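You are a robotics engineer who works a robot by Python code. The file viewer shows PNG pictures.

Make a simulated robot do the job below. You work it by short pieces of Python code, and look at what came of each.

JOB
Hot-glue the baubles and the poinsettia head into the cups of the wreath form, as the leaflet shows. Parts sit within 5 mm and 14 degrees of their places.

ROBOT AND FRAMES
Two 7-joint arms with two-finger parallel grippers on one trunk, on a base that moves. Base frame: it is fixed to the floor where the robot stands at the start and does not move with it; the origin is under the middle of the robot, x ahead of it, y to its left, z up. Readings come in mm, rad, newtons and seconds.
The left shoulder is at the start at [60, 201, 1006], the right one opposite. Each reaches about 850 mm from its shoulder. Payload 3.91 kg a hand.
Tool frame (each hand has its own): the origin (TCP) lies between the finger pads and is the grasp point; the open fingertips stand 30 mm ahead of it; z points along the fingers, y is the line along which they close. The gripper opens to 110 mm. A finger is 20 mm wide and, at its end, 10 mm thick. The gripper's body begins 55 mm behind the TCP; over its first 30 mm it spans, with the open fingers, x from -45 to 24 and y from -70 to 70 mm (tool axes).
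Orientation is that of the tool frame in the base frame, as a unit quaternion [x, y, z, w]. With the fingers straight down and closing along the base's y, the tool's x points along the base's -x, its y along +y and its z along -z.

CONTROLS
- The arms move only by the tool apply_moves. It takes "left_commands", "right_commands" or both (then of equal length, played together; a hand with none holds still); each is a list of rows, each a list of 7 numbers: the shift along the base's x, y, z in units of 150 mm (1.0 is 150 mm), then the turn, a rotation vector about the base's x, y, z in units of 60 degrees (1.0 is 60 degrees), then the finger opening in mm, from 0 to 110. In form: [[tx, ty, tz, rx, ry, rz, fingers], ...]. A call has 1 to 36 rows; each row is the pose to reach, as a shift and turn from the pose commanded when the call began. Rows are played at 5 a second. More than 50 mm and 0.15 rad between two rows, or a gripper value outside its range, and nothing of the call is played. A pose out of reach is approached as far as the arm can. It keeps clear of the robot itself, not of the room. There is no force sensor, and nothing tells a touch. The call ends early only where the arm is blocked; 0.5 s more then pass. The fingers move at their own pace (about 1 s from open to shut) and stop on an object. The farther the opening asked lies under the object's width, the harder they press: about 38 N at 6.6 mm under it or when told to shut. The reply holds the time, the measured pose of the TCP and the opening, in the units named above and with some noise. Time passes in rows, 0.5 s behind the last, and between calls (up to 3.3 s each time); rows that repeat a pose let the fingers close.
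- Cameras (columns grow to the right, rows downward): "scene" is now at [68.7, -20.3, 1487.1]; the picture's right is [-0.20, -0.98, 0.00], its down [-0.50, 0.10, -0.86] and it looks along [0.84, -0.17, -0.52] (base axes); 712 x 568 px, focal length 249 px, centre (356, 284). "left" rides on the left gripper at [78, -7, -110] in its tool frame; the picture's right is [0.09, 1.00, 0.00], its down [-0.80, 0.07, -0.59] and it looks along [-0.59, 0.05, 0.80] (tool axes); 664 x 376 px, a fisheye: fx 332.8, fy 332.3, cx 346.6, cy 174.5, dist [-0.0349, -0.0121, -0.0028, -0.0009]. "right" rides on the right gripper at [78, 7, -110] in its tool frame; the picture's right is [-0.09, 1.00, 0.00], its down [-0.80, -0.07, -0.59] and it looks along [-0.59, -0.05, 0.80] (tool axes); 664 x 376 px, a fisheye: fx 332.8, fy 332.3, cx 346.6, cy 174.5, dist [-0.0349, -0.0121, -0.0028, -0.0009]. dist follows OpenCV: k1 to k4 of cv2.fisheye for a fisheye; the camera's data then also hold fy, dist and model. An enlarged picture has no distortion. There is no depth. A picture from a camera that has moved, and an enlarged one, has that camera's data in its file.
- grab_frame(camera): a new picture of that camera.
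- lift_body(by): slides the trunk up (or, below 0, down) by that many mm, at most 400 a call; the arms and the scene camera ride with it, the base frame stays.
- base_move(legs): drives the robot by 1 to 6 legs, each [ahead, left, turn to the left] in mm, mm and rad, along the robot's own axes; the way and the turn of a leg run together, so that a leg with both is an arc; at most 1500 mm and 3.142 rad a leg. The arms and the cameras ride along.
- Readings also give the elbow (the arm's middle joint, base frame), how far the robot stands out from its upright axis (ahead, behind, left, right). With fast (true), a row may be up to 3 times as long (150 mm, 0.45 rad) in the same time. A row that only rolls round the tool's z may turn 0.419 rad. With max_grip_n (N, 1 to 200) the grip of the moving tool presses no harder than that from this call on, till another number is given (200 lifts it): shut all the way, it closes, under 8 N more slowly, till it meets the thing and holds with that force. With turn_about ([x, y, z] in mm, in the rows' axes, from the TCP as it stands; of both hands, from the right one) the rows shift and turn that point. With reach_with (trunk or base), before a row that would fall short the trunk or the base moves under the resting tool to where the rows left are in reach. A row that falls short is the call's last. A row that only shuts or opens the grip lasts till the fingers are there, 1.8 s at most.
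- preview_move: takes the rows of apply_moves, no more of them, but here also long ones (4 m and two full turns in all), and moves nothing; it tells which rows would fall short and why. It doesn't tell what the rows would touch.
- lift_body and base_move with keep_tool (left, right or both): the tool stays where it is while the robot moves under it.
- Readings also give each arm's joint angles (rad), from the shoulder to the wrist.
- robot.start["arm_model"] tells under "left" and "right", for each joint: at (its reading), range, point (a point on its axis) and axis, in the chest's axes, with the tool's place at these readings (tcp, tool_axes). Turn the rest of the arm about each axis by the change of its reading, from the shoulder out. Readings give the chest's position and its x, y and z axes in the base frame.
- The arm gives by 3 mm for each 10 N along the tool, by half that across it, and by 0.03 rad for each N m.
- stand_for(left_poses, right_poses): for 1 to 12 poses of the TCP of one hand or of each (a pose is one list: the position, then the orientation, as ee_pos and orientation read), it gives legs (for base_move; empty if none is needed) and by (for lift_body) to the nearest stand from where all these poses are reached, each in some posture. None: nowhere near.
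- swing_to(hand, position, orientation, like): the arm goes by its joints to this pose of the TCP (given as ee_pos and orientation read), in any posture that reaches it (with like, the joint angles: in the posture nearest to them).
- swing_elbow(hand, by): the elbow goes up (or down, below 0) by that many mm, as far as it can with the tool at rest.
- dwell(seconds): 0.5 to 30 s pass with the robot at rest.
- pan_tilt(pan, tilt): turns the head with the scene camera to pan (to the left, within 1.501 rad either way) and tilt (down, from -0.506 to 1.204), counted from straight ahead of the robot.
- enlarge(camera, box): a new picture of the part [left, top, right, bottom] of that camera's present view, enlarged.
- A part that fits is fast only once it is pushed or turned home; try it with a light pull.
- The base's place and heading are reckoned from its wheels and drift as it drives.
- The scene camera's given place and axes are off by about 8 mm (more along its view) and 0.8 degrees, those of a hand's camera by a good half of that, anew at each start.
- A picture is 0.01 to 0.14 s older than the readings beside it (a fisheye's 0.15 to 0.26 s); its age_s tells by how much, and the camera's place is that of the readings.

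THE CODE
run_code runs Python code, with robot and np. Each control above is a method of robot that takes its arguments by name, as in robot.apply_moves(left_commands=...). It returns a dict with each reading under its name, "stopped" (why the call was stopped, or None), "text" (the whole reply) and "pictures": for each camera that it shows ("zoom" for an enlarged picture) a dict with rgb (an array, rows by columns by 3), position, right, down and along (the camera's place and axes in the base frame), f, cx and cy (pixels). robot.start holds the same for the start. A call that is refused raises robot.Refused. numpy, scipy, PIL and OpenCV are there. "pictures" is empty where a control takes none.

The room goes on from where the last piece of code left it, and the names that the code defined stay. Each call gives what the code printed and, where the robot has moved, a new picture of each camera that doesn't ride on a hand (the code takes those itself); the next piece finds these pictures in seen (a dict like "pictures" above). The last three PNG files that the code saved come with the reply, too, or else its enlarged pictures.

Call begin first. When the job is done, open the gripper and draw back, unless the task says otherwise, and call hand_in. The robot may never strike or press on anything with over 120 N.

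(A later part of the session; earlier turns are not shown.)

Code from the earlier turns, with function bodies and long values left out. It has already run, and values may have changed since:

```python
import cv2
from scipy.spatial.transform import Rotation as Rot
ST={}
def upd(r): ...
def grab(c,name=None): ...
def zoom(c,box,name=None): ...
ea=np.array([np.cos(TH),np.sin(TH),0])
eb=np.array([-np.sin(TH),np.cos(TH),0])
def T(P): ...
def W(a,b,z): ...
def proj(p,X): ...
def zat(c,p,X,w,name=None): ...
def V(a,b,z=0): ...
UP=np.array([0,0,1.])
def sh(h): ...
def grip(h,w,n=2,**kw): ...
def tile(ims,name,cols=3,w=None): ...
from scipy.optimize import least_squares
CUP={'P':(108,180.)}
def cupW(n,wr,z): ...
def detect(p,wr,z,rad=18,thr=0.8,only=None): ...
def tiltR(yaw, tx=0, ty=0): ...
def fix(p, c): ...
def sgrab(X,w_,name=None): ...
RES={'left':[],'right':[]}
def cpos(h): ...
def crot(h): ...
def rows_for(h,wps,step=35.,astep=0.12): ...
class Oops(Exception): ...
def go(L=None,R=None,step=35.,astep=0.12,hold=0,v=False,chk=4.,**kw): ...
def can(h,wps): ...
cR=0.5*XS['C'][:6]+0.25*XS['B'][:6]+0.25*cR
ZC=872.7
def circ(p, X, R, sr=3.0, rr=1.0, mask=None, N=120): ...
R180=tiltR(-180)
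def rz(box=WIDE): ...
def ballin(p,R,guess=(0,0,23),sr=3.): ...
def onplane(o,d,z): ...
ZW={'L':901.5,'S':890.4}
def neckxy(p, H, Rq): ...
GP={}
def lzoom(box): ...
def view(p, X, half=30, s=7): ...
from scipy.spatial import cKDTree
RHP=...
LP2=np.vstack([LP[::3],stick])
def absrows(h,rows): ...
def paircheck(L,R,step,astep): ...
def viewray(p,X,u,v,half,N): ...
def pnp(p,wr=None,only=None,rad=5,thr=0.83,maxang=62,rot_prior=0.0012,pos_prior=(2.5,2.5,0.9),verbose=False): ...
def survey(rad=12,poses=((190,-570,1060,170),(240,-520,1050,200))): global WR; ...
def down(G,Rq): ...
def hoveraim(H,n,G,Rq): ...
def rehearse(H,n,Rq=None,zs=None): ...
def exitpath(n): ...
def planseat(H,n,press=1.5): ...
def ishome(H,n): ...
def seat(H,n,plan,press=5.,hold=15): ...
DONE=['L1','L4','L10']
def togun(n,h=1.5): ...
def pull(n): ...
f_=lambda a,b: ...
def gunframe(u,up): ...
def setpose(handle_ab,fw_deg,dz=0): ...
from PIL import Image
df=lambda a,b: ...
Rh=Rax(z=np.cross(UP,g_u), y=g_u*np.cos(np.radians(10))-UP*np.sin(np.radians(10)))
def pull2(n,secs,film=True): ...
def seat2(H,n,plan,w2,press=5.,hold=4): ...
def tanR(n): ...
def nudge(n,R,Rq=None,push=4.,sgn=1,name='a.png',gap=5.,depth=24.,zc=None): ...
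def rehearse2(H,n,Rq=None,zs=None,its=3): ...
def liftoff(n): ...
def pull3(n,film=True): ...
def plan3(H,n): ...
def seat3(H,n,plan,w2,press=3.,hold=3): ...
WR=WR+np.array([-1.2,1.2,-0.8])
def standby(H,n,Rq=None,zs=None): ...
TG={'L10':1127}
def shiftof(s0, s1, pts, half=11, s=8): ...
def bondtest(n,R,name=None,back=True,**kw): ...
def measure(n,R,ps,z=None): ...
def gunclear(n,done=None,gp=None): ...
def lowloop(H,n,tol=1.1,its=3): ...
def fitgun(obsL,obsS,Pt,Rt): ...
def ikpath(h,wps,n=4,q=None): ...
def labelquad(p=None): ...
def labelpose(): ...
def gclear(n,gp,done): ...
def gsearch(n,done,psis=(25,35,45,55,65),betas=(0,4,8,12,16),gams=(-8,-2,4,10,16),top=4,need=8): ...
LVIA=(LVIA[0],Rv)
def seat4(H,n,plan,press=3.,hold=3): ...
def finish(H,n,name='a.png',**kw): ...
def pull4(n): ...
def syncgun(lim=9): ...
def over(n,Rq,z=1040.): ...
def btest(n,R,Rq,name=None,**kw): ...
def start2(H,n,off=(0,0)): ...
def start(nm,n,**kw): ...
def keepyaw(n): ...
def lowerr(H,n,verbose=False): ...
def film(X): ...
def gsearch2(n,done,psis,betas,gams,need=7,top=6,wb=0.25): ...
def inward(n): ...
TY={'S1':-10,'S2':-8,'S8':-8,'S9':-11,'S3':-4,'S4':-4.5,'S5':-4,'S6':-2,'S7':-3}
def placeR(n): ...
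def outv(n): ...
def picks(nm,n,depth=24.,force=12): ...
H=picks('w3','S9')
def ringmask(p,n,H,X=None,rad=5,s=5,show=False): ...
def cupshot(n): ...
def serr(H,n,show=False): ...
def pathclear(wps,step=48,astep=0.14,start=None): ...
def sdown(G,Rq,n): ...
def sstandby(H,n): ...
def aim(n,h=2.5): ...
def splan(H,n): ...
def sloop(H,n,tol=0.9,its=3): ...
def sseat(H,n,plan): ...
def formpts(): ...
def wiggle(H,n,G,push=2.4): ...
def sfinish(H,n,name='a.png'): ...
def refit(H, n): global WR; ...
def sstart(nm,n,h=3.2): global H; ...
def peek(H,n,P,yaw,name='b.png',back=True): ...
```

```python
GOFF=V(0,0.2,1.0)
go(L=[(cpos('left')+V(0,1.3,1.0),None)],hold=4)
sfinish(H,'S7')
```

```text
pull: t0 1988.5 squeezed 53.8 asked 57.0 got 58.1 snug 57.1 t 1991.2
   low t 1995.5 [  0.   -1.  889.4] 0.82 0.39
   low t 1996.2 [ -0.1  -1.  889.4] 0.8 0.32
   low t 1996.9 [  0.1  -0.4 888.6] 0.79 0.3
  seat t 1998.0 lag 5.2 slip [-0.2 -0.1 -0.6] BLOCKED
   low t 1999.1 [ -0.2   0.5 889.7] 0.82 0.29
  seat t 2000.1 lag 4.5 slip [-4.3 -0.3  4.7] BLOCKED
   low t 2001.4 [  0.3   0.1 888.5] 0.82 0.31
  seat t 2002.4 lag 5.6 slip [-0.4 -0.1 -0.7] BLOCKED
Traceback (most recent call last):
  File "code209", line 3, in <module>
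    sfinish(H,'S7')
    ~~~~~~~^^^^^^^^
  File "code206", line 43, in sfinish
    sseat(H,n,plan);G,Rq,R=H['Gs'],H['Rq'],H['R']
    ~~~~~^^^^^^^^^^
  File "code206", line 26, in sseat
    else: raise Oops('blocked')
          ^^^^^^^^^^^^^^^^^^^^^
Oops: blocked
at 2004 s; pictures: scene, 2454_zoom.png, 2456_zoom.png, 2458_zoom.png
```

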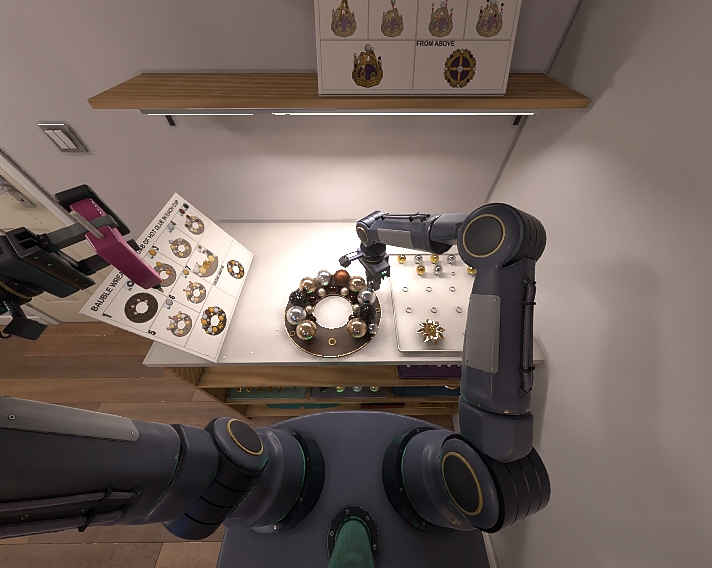

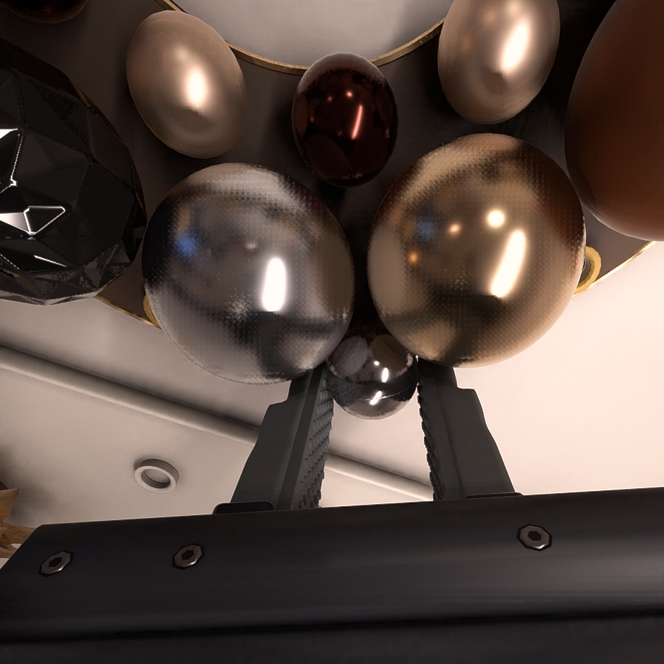

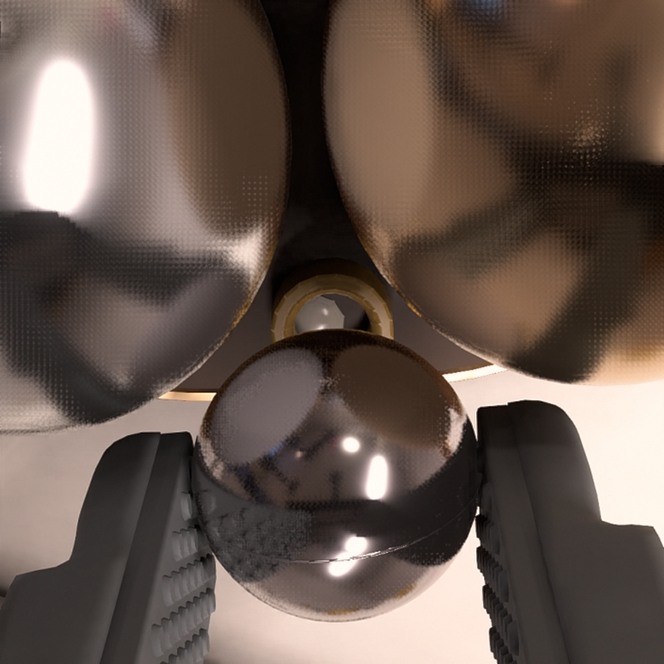

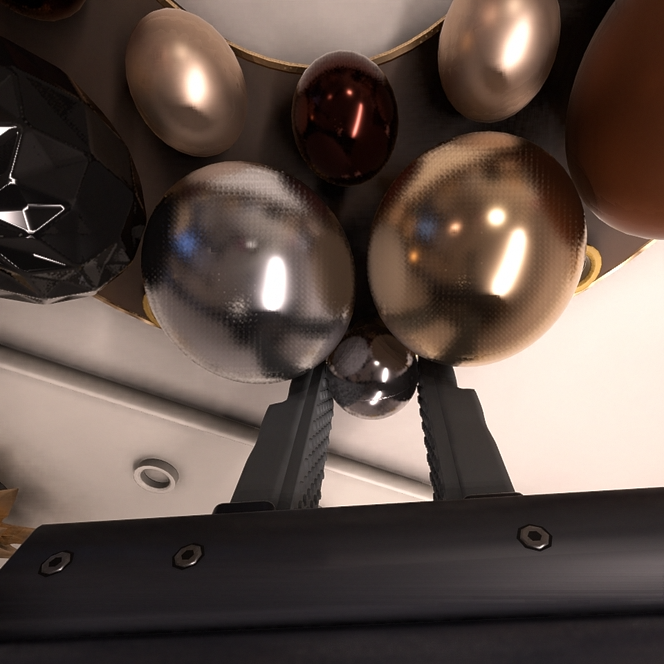

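```python
n='S7';G,Rq=H['Gs'],H['Rq']
go(R=[(G+UP*45+outv(n)*2,Rq,None,15)],hold=3)
e,sc,vis,vi,dm=serr(H,n,True);print(e.round(1),sc,vis,dm.round(1))
def seamview(p,H,b=None,angs=(-10,0,10)):
    b=H['b'] if b is None else b;C=p['P']+p['R'].apply(b);im=view(p,C,20,16).copy()
    d=C-p['position'];D=np.linalg.norm(d);d/=D;ex=np.cross(d,UP);ex/=np.linalg.norm(ex);ey=np.cross(ex,d)
    Rb=p['R']*H['Rp'].inv()
    for a,col in zip(angs,((255,0,0),(0,255,0),(0,0,255))):
        Ra=Rb*Rot.from_rotvec(eb*np.radians(a))
        for t in np.radians(np.arange(-70,71,14)):
            X=C+Ra.apply(UP*np.cos(t)+eb*np.sin(t))*H['R'];v=X-p['position'];Y=p['position']+v*D/(v@d)-C
            cv2.circle(im,(int((Y@ex+20)*16),int((20-Y@ey)*16)),2,col,-1)
    cv2.circle(im,(320,320),int(H['R']*16*1.005),(255,255,0),1)
    return im
pz=rz([290,110,410,178]);b,sc=ballin(pz,H['R'],H['b'],sr=2);print(b,sc)
tile([seamview(H['p'],H),seamview(pz,H,b),cv2.resize(H['vi'],(640,640))],'a.png',3)
```

```text
[  1.9  -2.8 916.2] 0.8180791139602661 0.9539470076560974 [-1.1  1.7]
[ 6.04154971  0.12995414 22.65774592] 0.5253858320773949
at 2005 s; pictures: scene, a.png
```

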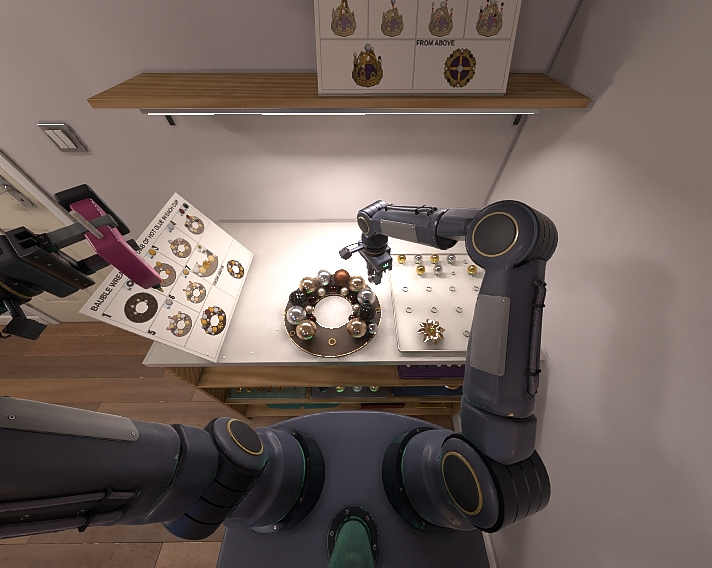

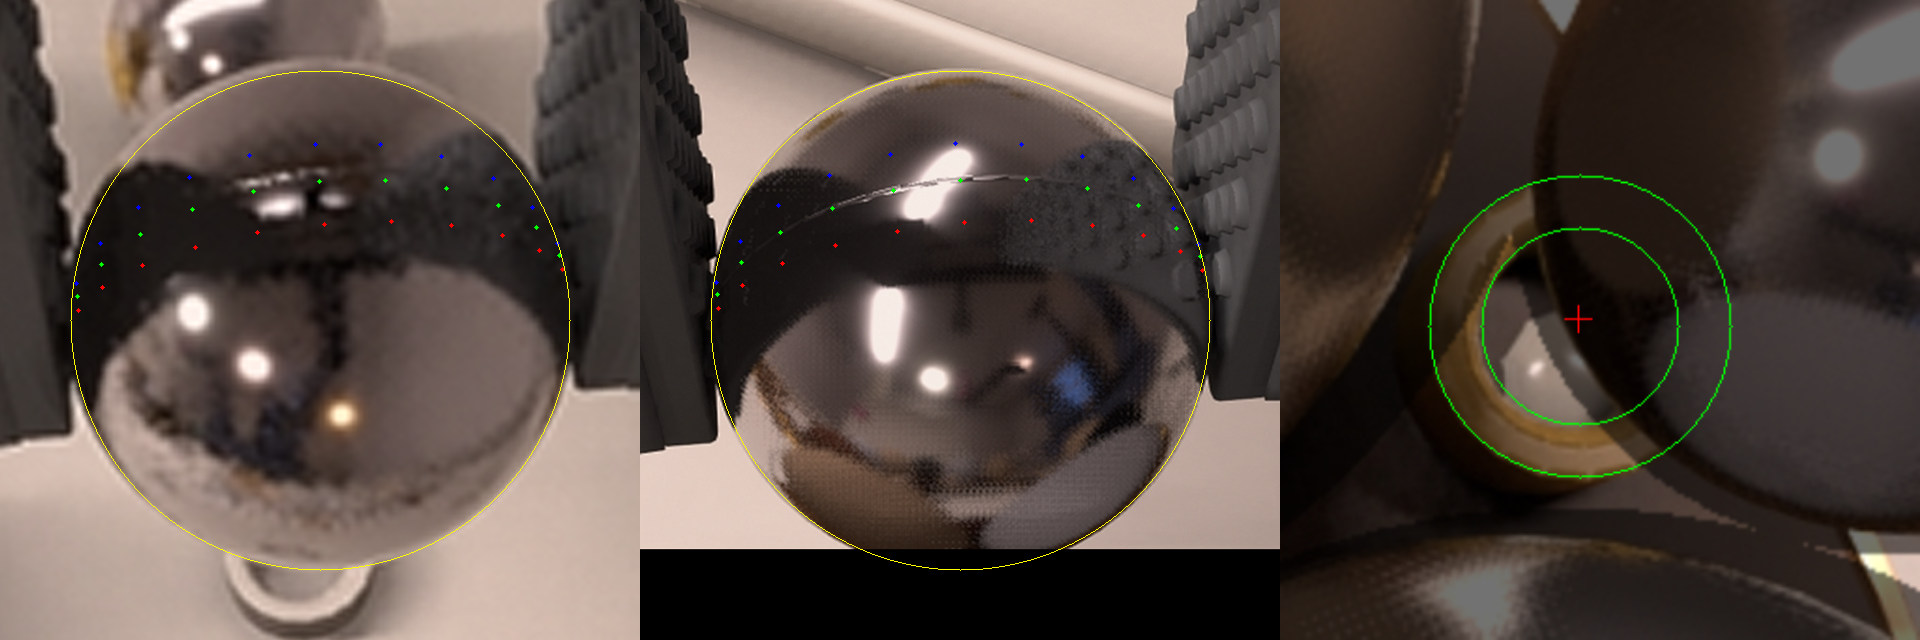

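```python
H['b']=np.array([6.1,0.1,22.8])
p=rz([200,20,500,190]);Q,sc,vis,vi=ringmask(p,n,H);print('cup',T(Q).round(1),sc)
im=p['rgb'].copy();ov=outv(n);tv=np.cross(UP,ov)
for c_ in ('L7','L8'):
    X=cupW(c_,WR,901.5);d,R2,s_,D=circ(p,X,27.4,sr=4,rr=1.);Y=onplane(p['position'],d,901.5);Y2=p['position']+d*D*27.4/R2
    print(c_,'rho,tau on plane',round((Y-Q)@ov,1),round((Y-Q)@tv,1),'by size',round((Y2-Q)@ov,1),round((Y2-Q)@tv,1),round(Y2[2],1),'score',round(s_,2))
hw=ST['right_grip_width']/2
for sy in (1,-1):
    for x in (10,-10):
        for a,b_ in (((x,sy*hw,30),(x,sy*hw,-10)),((x,sy*hw,30),(x,sy*(hw+10),30)),((10,sy*hw,30),(-10,sy*hw,30))):
            u=[tuple(int(k) for k in proj(p,p['P']+p['R'].apply(q_))) for q_ in (a,b_)];cv2.line(im,u[0],u[1],(0,255,0),1)
Image.fromarray(cv2.resize(im,None,fx=1.8,fy=1.8)).save('a.png')
print(np.array(RES['right'][-12:]).round(3))
```

```text
cup [ 242.7 -636.7  872.7] 0.8210851550102234
L7 rho,tau on plane -35.6 30.4 by size -36.1 30.1 903.6 score 0.61
L8 rho,tau on plane -35.8 -28.4 by size -36.2 -28.0 903.3 score 0.66
[[-0.509  0.633 -0.616  0.004  0.002 -0.006]
 [-1.115  0.599 -0.316 -0.002 -0.    -0.003]
 [-0.018  0.093  0.184  0.001 -0.005  0.001]
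 [ 0.419 -0.375  0.184  0.    -0.007 -0.001]
 [-1.489 -1.208 -1.116  0.    -0.007 -0.001]
 [-0.089 -1.008  5.184  0.004 -0.007  0.001]
 [-0.489 -0.608  0.884 -0.002 -0.006 -0.003]
 [-1.289 -0.908  4.484  0.    -0.007 -0.003]
 [ 0.211 -0.608 -1.316 -0.002 -0.006 -0.003]
 [-0.689 -1.108  5.584  0.    -0.007 -0.003]
 [ 0.611  0.092 -1.216 -0.002 -0.006 -0.003]
 [ 0.743 -0.894  0.784 -0.002 -0.006 -0.003]]
at 2005 s; pictures: a.png
```

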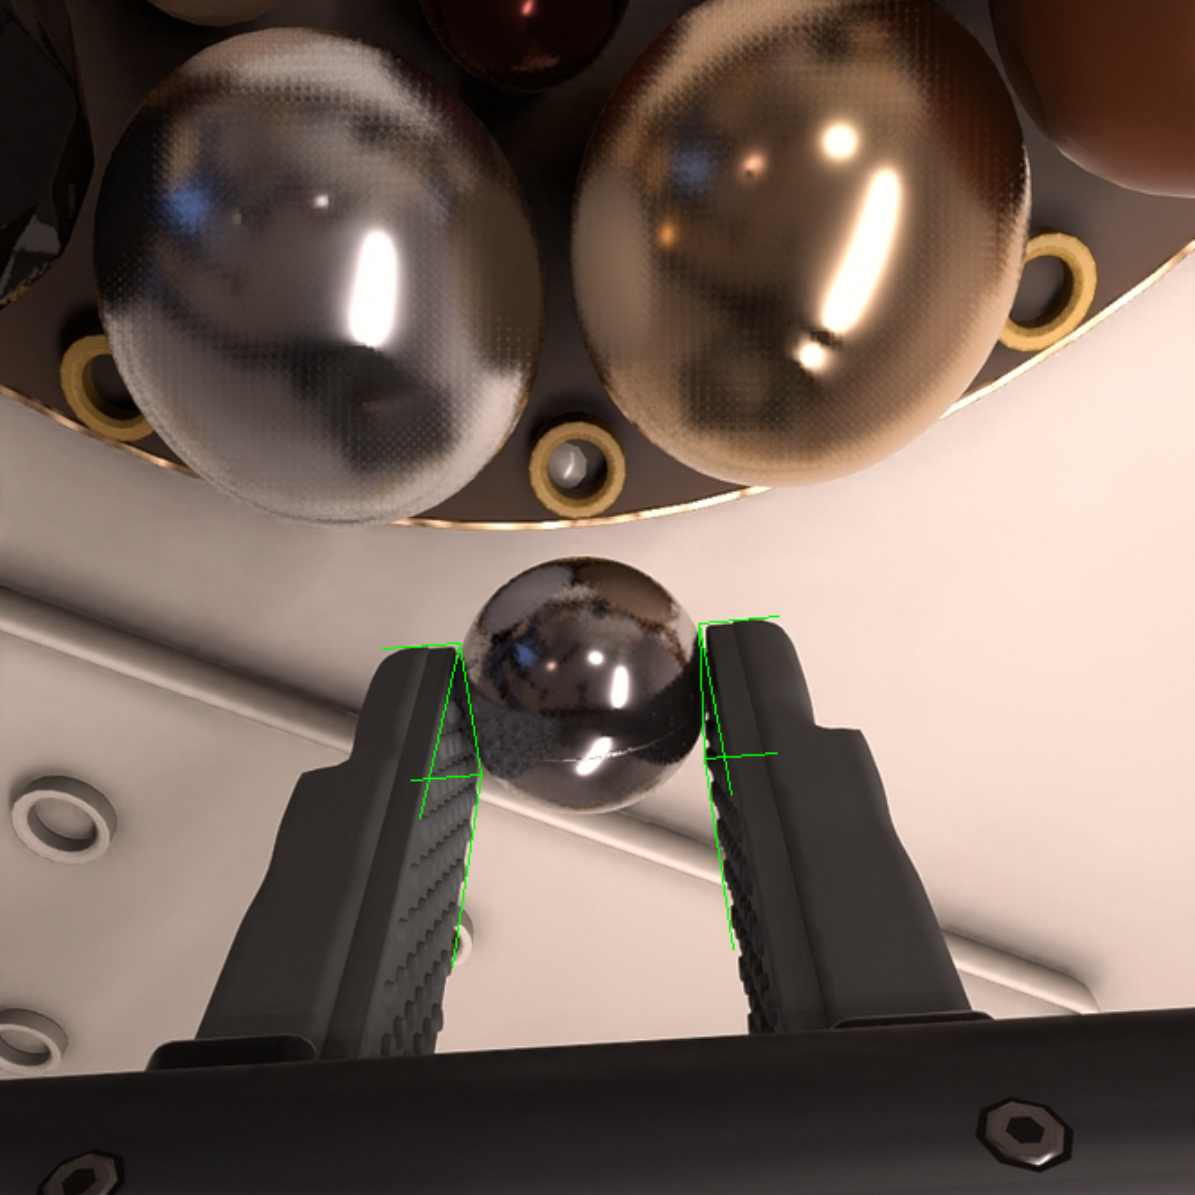

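```python
NB={'S%d'%i:('L%d'%i,'L%d'%(i+1)) for i in range(1,10)}
def nbpos(p,n,guess=None,sr=3.):
    out=[]
    for i,c_ in enumerate(NB[n]):
        X=cupW(c_,WR,902.) if guess is None else guess[i];d,R2,s_,D=circ(p,X,27.3,sr=sr,rr=0.5);out.append(onplane(p['position'],d,902.))
    return np.array(out)
BOXN=[200,20,500,190]
def rt(n,v): ov=outv(n);return np.array([v@ov,v@np.cross(UP,ov)]).round(1)
p=rz(BOXN);Q,sc,vis,vi=ringmask(p,n,H);nb0=nbpos(p,n);rel=nb0-Q*[1,1,0];print('hover err',rt(n,neckxy(p,H,None)-Q))
def nberr(n):
    p=rz(BOXN);Y=nbpos(p,n);Qs=Y-rel;N=neckxy(p,H,None);return [rt(n,N-q_) for q_ in Qs],N[2],p
G=cupW(n,WR,ZW['S']+0.5)-Rq.apply(H['b']);G[:2]=H['Gs'][:2]
for h in (30,18):
    go(R=[(G+UP*h,Rq,None,10)],hold=3);e,sc,vis,vi,dm=serr(H,n);print(h,'ring',rt(n,V(e[0],e[1])),round(sc,2),'neighbours',nberr(n)[:2])
for h in (9,6,4,2.5,1):
    go(R=[(G+UP*h,Rq,None,4)],hold=3,chk=9);lag=RES['right'][-1][2];print(h,'lag',round(lag,1),'neighbours',nberr(n)[:2])
    if lag>2.2: break
go(R=[(G+UP*9,Rq,None,4)],hold=2)
```

```text
hover err [2.8 0.6]
30 ring [-0.7  0.5] 0.87 neighbours ([array([-0.8,  0.4]), array([-0.8,  0.5])], np.float64(901.0509440906887))
18 ring [-0.7  0.6] 0.82 neighbours ([array([-0.8,  0.7]), array([-0.9,  0.6])], np.float64(888.2957062834777))
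9 lag -1.8 neighbours ([array([-1.1,  0.7]), array([-1.1,  0.8])], np.float64(879.6712107136177))
6 lag -1.1 neighbours ([array([-0.7,  0.9]), array([-0.7,  0.8])], np.float64(876.8638930357296))
4 lag 0.8 neighbours ([array([-0.4,  1. ]), array([-0.5,  0.6])], np.float64(876.0002464865904))
2.5 lag 2.3 neighbours ([array([-0.2,  1.2]), array([-0.2,  0.2])], np.float64(875.3995836469068))
at 2012 s; pictures: scene, 2476_zoom.png, 2478_zoom.png, 2480_zoom.png
```

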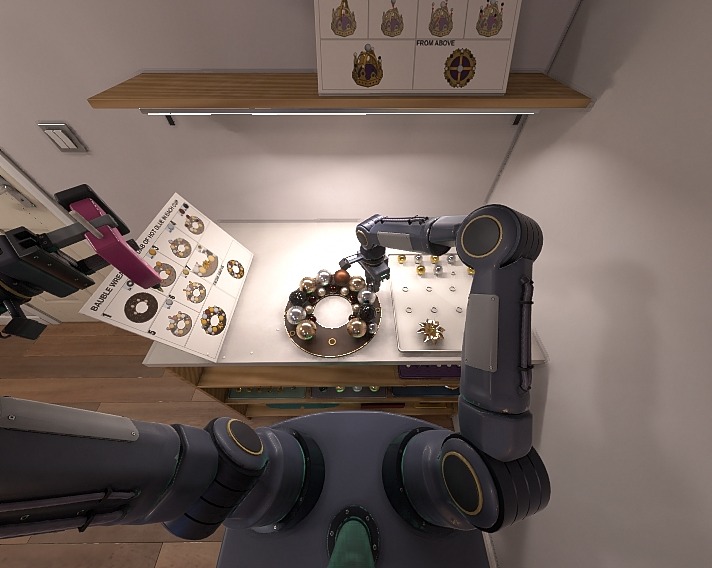

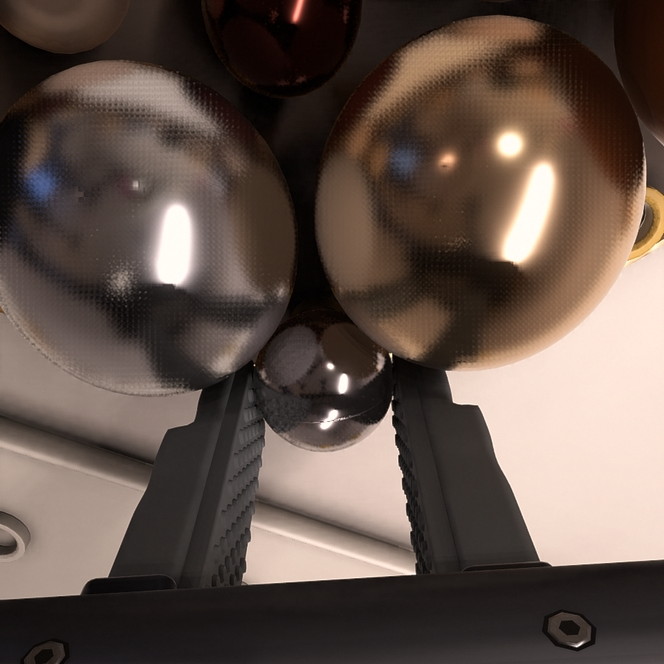

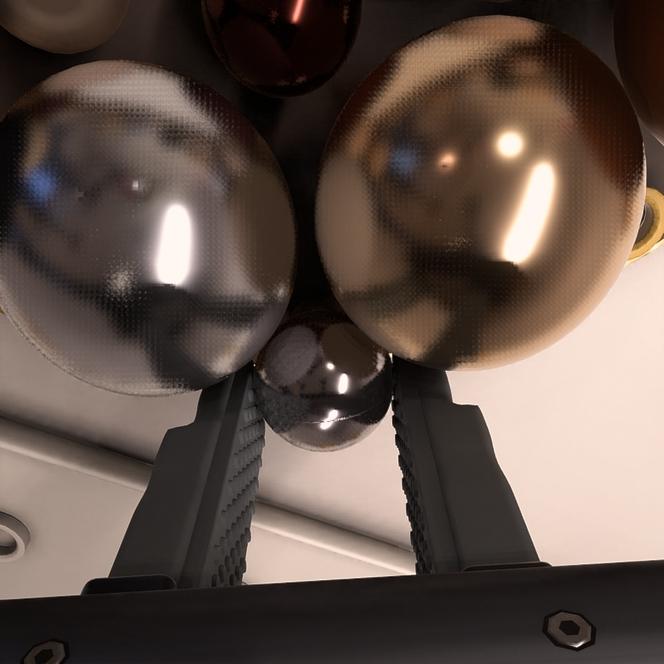

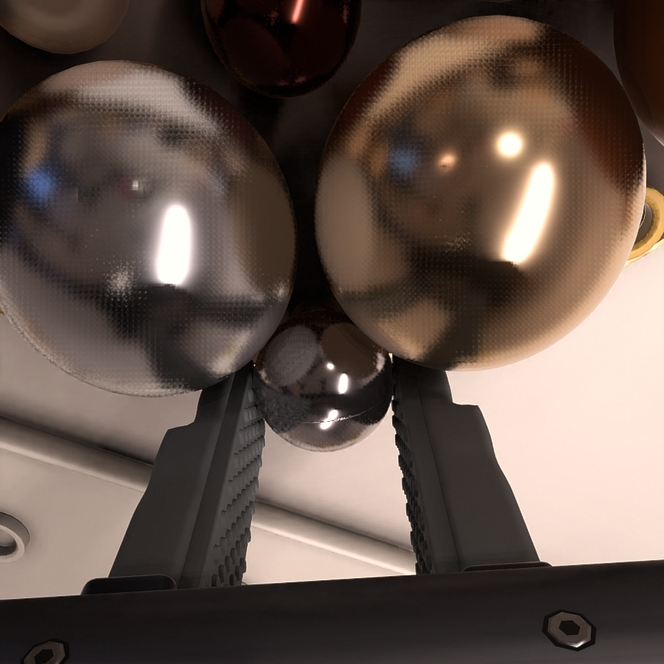

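```python
def probe(n,tgt,G):
    ov=outv(n);tv=np.cross(UP,ov)
    for it in range(3):
        es,z_,p=nberr(n);e=np.mean(es,0)-tgt
        if np.hypot(*e)<0.4: break
        G=G-ov*e[0]-tv*e[1];go(R=[(G+UP*9,Rq)],hold=4)
    go(R=[(G+UP*5.5,Rq,None,4)],hold=2);es,z_,p=nberr(n)
    go(R=[(G+UP*2.5,Rq,None,1.5)],hold=3,chk=9);lag=RES['right'][-1][2];es2,z2,p=nberr(n)
    print('aim',tgt,'at touch',np.mean(es,0).round(1),'then',np.mean(es2,0).round(1),'lag',round(lag,1),'z',round(z2,1))
    ok=lag<1.2
    if ok:
        go(R=[(G-UP*1.5,Rq,None,1.5)],hold=3,chk=9);es2,z2,p=nberr(n);print('   deeper: lag',RES['right'][-1][2].round(1),np.mean(es2,0).round(1),round(z2,1))
    go(R=[(G+UP*9,Rq,None,3)],hold=3)
    return ok,G
for tgt in ([0.9,0],[0,-1.2],[2.0,0.5],[1.5,-1.5],[0.5,1.8],[-1.8,-0.5]):
    ok,G=probe(n,np.array(tgt),G)
    if ok: break
```

```text
aim [0.9 0. ] at touch [ 0.9 -0.2] then [ 1.2 -0.3] lag 4.5 z 875.9
aim [ 0.  -1.2] at touch [ 0. -1.] then [-1.2 -1.6] lag -1.8 z 873.1
   deeper: lag 2.3 [-0.9 -1.3] 871.1
at 2026 s; pictures: scene, 2501_zoom.png, 2503_zoom.png, 2505_zoom.png
```

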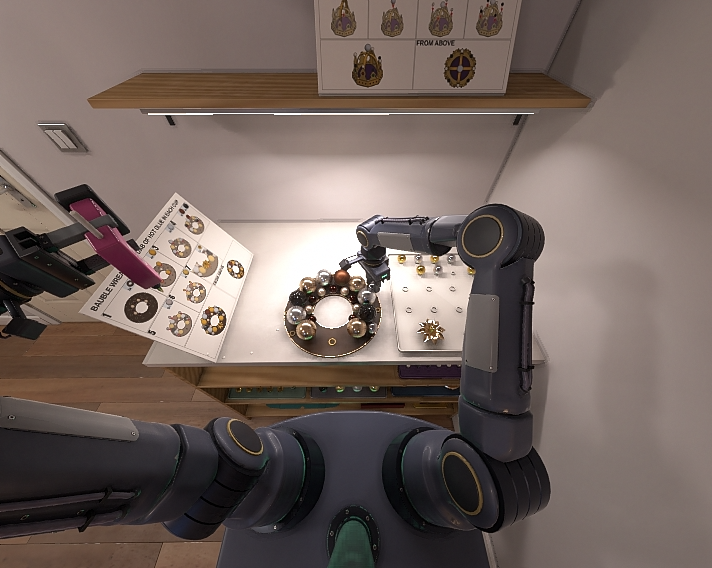

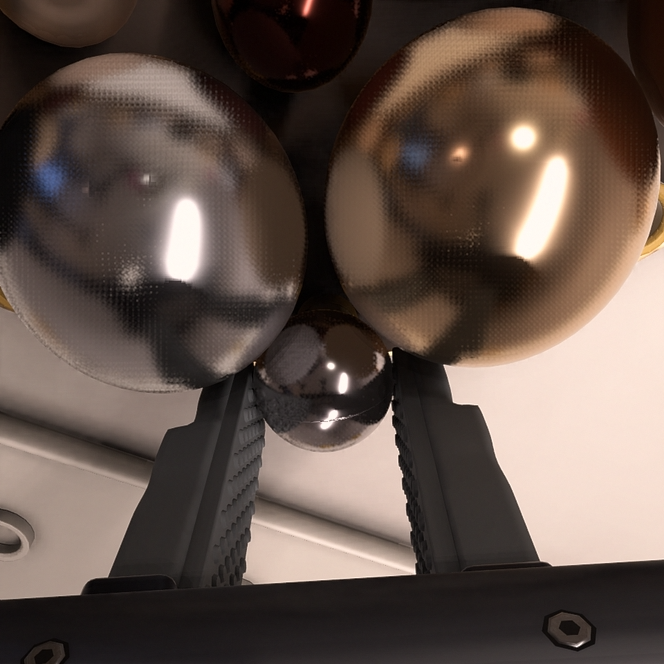

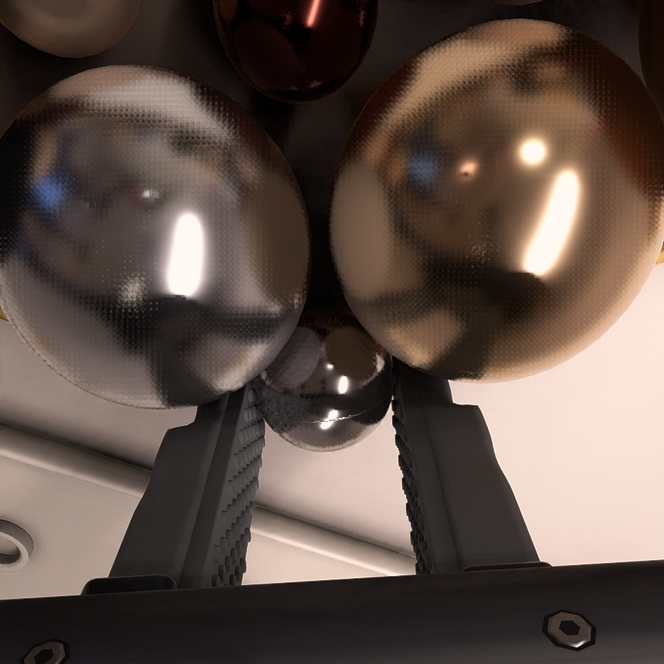

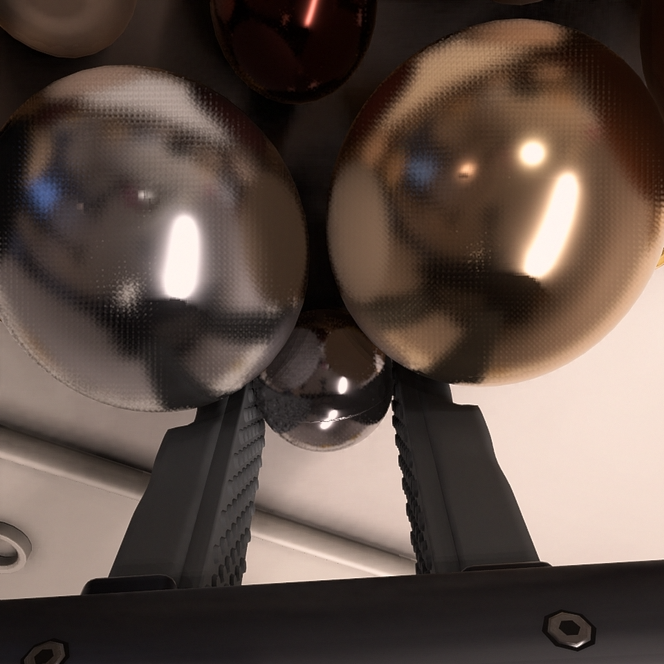

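```python
def vrt(n,e): ov=outv(n);return ov*e[0]+np.cross(UP,ov)*e[1]
def sense(H,n):
    # neck's error in (outward, along) at the checking height
    if H['mode']=='nb':
        p=rz(BOXN);Y=nbpos(p,n);N=neckxy(p,H,None);es=np.array([rt(n,N-q_) for q_ in Y-H['rel']])
        if np.ptp(es,axis=0).max()>1.2: print('     neighbours disagree',es.tolist())
        return es.mean(0)
    e,sc,vis,vi,dm=serr(H,n,True);H['vi']=vi
    if sc<0.65: print('     weak ring',round(sc,2))
    return rt(n,V(e[0],e[1]))
def sdown(G,Rq,n,hc=None):
    hc=hc or (9.5 if inward(n) else 18)
    return [(G+UP*85,Rq,None,45),(G+UP*62+outv(n)*2,Rq,None,25),(G+UP*30+outv(n)*2,Rq,None,33),(G+UP*hc,Rq,None,12)]
def settle(H,n,tgt,tol,its,hold=3,verbose=False):
    G,Rq=H['Gs'],H['Rq']
    for it in range(its):
        e=sense(H,n)-tgt
        if verbose: print('   low t',ST['time_s'],e.round(1))
        if np.hypot(*e)<tol: break
        assert np.hypot(*e)<7
        if it==its-1: G=G-vrt(n,e)*0.6;break
        G=G-vrt(n,e);go(R=[(G+UP*H['hc'],Rq)],chk=9,hold=hold)
    H['Gs']=G;return e
def sseat(H,n,plan):
    go(L=plan[0],R=plan[1],step=48,astep=0.14,hold=1,chk=12);Rq=H['Rq']
    for tr in range(3):
        settle(H,n,H['tgt'],0.8,2,hold=2,verbose=True);G=H['Gs']
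        go(R=([(G+UP*7,Rq,None,11)] if H['hc']>12 else [])+[(G-UP*1.5,Rq,None,2.9)],chk=12)
        lag=RES['right'][-1][2];ok=lag<H['lag0']+2.4
        print('  seat t',ST['time_s'],'lag',round(lag,1),'HOME' if ok else 'BLOCKED')
        if ok: break
        go(R=[(G+UP*H['hc'],Rq,None,9)],chk=9,hold=2)
    else: raise Oops('blocked')
    go(R=[(G-UP*2.5,Rq,None,2.)],chk=14);print('  press lag',RES['right'][-1][2].round(1),'left grip',ST['left_grip_width'])
    upd(robot.dwell(seconds=3))
def tostandby(H,n,again=True):
    G,Rq,SB=H['Gs'],H['Rq'],H['SB'];up=[(G+UP*30+outv(n)*2,Rq,None,12),(G+UP*85,Rq,None,30),(SB,Rq,None,45)]
    go(R=up,chk=9,hold=1)
    if again:
        go(R=sdown(G,Rq,n),step=48,hold=2,chk=8);e=sense(H,n)-H['tgt'];print('  repeat approach',e.round(1));H['Gs']=G-vrt(n,e)*0.7
        go(R=up,chk=9)
H.update(mode='nb',rel=rel,tgt=np.array([-1.3,-1.7]),hc=9.5,lag0=2.3,Gs=G)
e=settle(H,n,H['tgt'],0.5,3,hold=4,verbose=True)
tostandby(H,n);ps=aim(n,3.2)
zk=peek(H,'S7',H['SB']+ea*10,200)
```

```text
low t 2026.1 [0.7 0.2]
   low t 2027.2 [-0.6  1. ]
   low t 2028.3 [ 0.1 -0.5]
  repeat approach [-0.4 -0.3]
  gun tip [ 61.4 113.2  10.6] ang 12.7 h [14.86 14.48] grip 57.2
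  gun clearance (np.float64(8.9), np.float64(293.5)) (np.float64(12.2), np.float64(63.7)) (np.float64(12.3), np.float64(56.0))
  gun tip [ 59.4 114.1  11.2] ang 12.0 h [14.87 14.46] grip 57.5
  peek clearance 104
at 2049 s; pictures: scene, b.png
```

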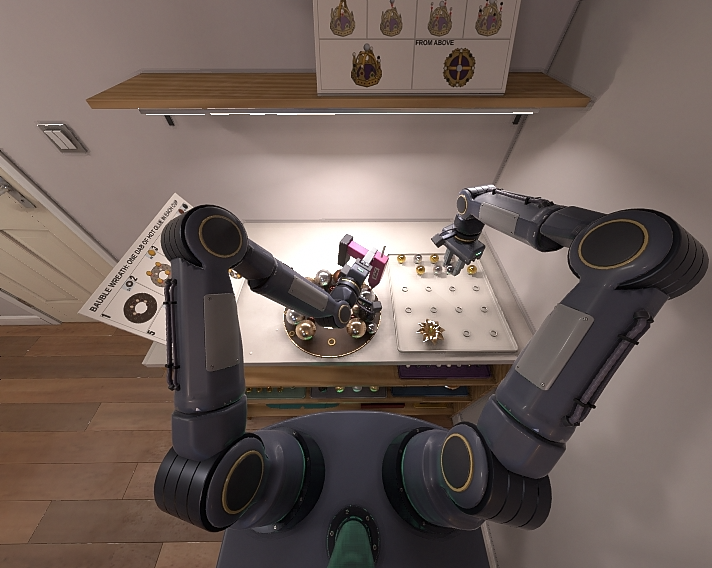

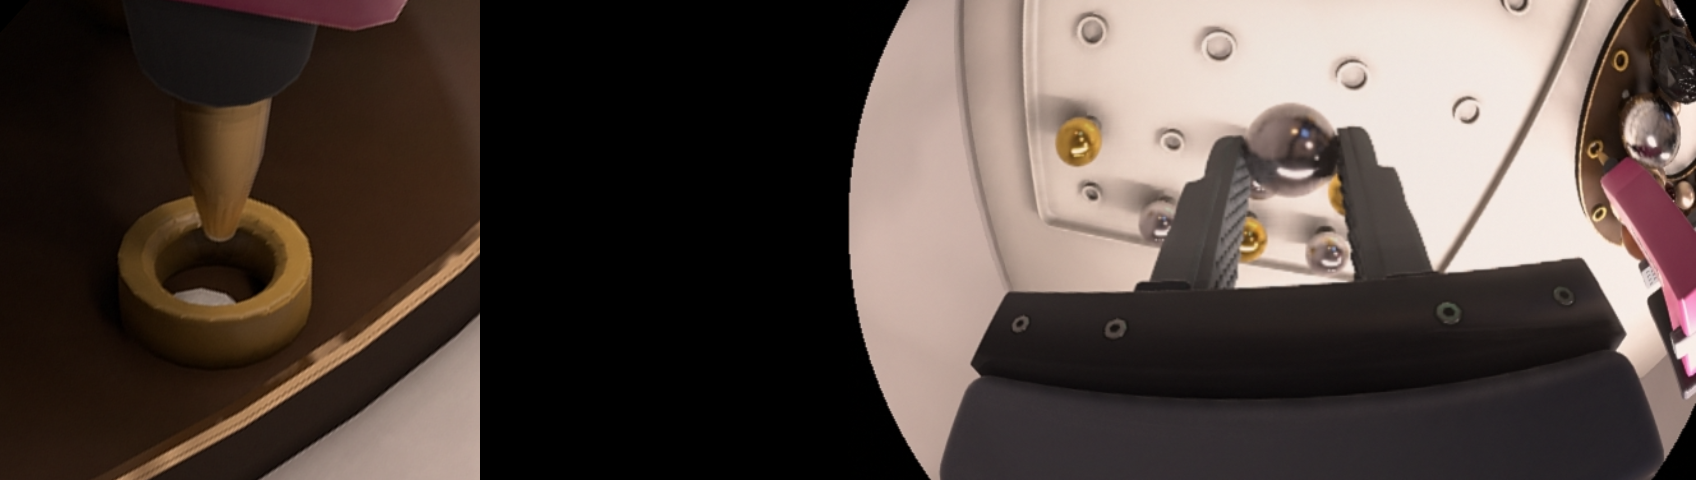

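```python
H['vi']=np.zeros((420,420,3),np.uint8)
sfinish(H,'S7')
```

```text
pull: t0 2049.1 squeezed 54.2 asked 57.4 got 58.5 snug 57.8 t 2051.8
   low t 2056.2 [0.5 1.3]
   low t 2056.8 [ 0.1 -0.9]
  seat t 2058.0 lag 1.1 HOME
  press lag 2.1 left grip 57.9
  released, moved [-0.6  2.6 -1.2]
  BOND TEST S7 [[0.2, 0.7, 0.8, 1.2, 1.3, 1.5, 1.5, 1.7, 1.8], [0.2, 0.4, 1.3, 1.6, 2.0, 2.1, 2.2, 2.5, 2.6]]
  gun tip [ 58.4 114.3  11.9] ang 11.7 h [14.95 14.47] grip 57.9
at 2102 s; pictures: scene, a.png
```

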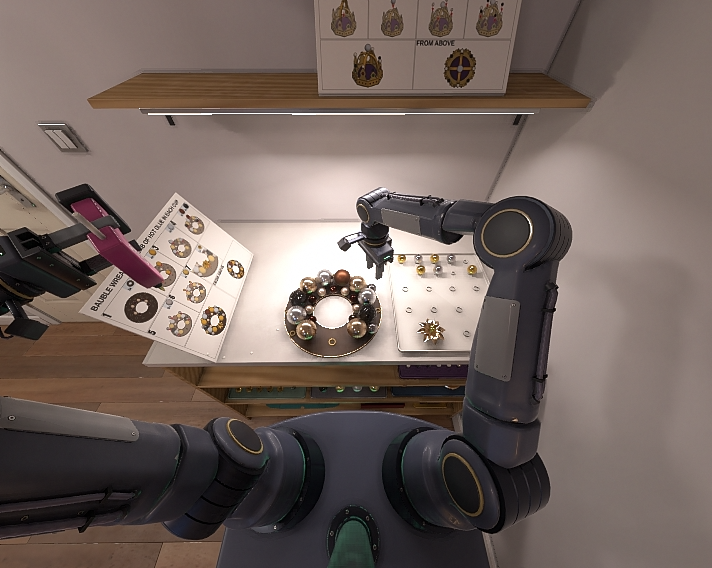

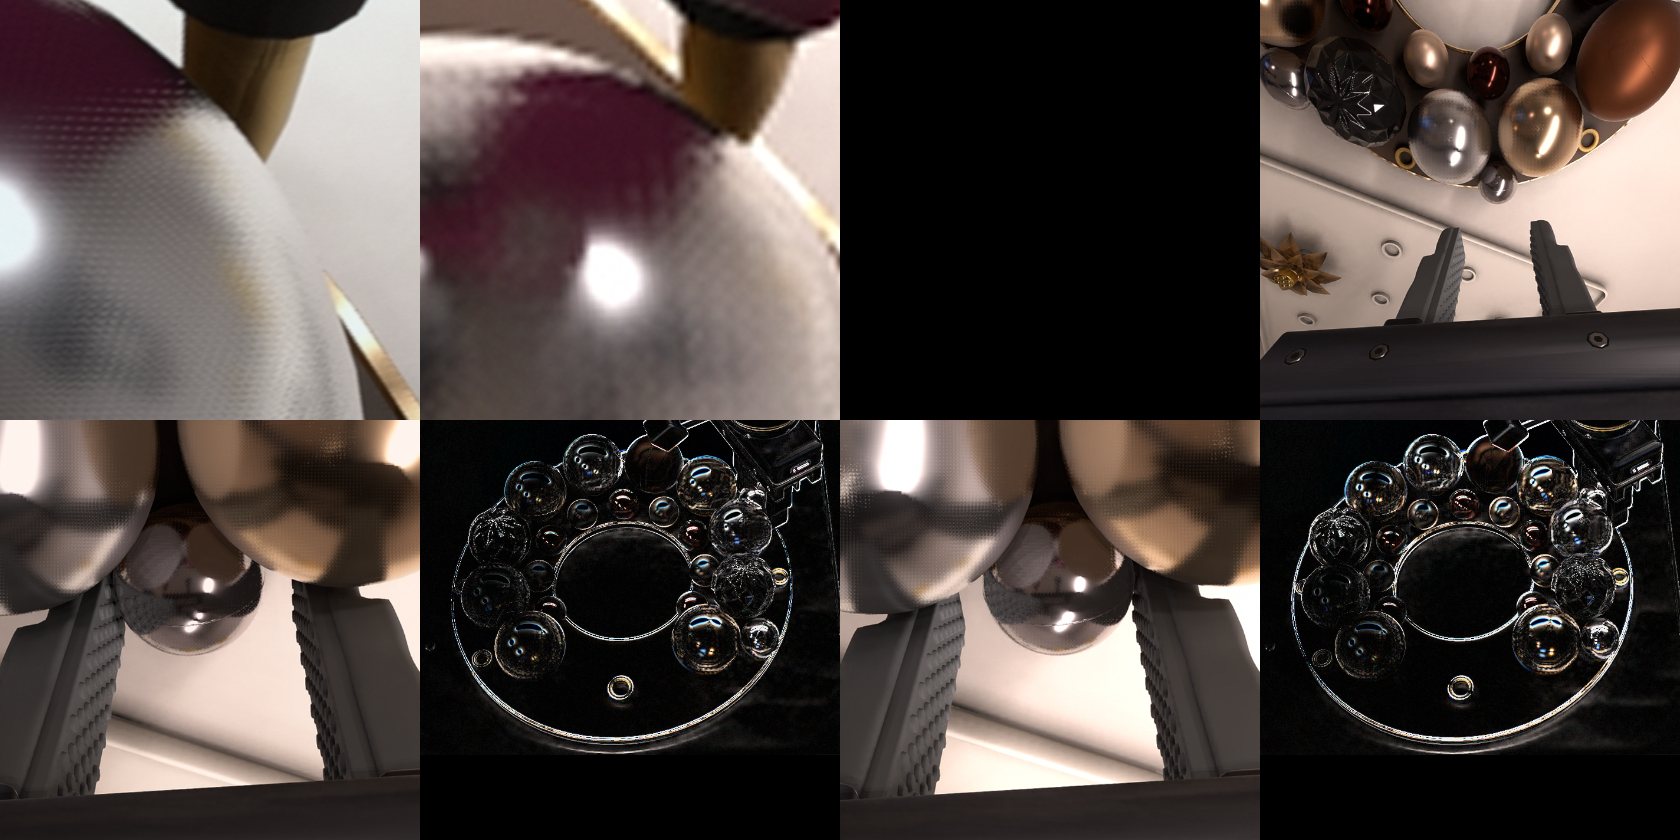

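```python
def toRpark(): go(R=[(np.r_[cpos('right')[:2],1030.],None),(W(150,-860,1030),tiltR(180))],chk=9)
toRpark()
Pg=W(300,-278,943.5)
go(L=[LVIA],step=25);go(L=[(W(180,-310,1180),Rh)],step=20,astep=0.07,chk=8)
go(L=[(W(235,-295,1100),Rh),(Pg+UP*30,Rh,None,15)],step=25,chk=8,hold=2);sh('left')
r,im=labelpose();print(r)
lB=lzoom([130,0,400,153]);lC=lzoom([300,0,560,147]);lD=lzoom([560,20,664,124]);sA=sgrab(W(310,-320,980),80)
tile([lB,lC,lD,cv2.resize(sA['rgb'],(664,530))],'a.png',3)
```

```text
left t 2116.0 T [ 299.2 -280.4  974.1] grip 58.0 elbowT [ -20. -198. 1253.] j [0.469, 0.833, 0.119, 1.943, -0.426, -1.199, 2.686]
{'tip': array([ 56.6973558 , 114.57659654,  12.07550342]), 'ang': np.float64(11.649556216350094), 'h': array([14.96, 14.57]), 'Ln': np.float64(49.560720065045615)}
at 2116 s; pictures: scene, a.png
```

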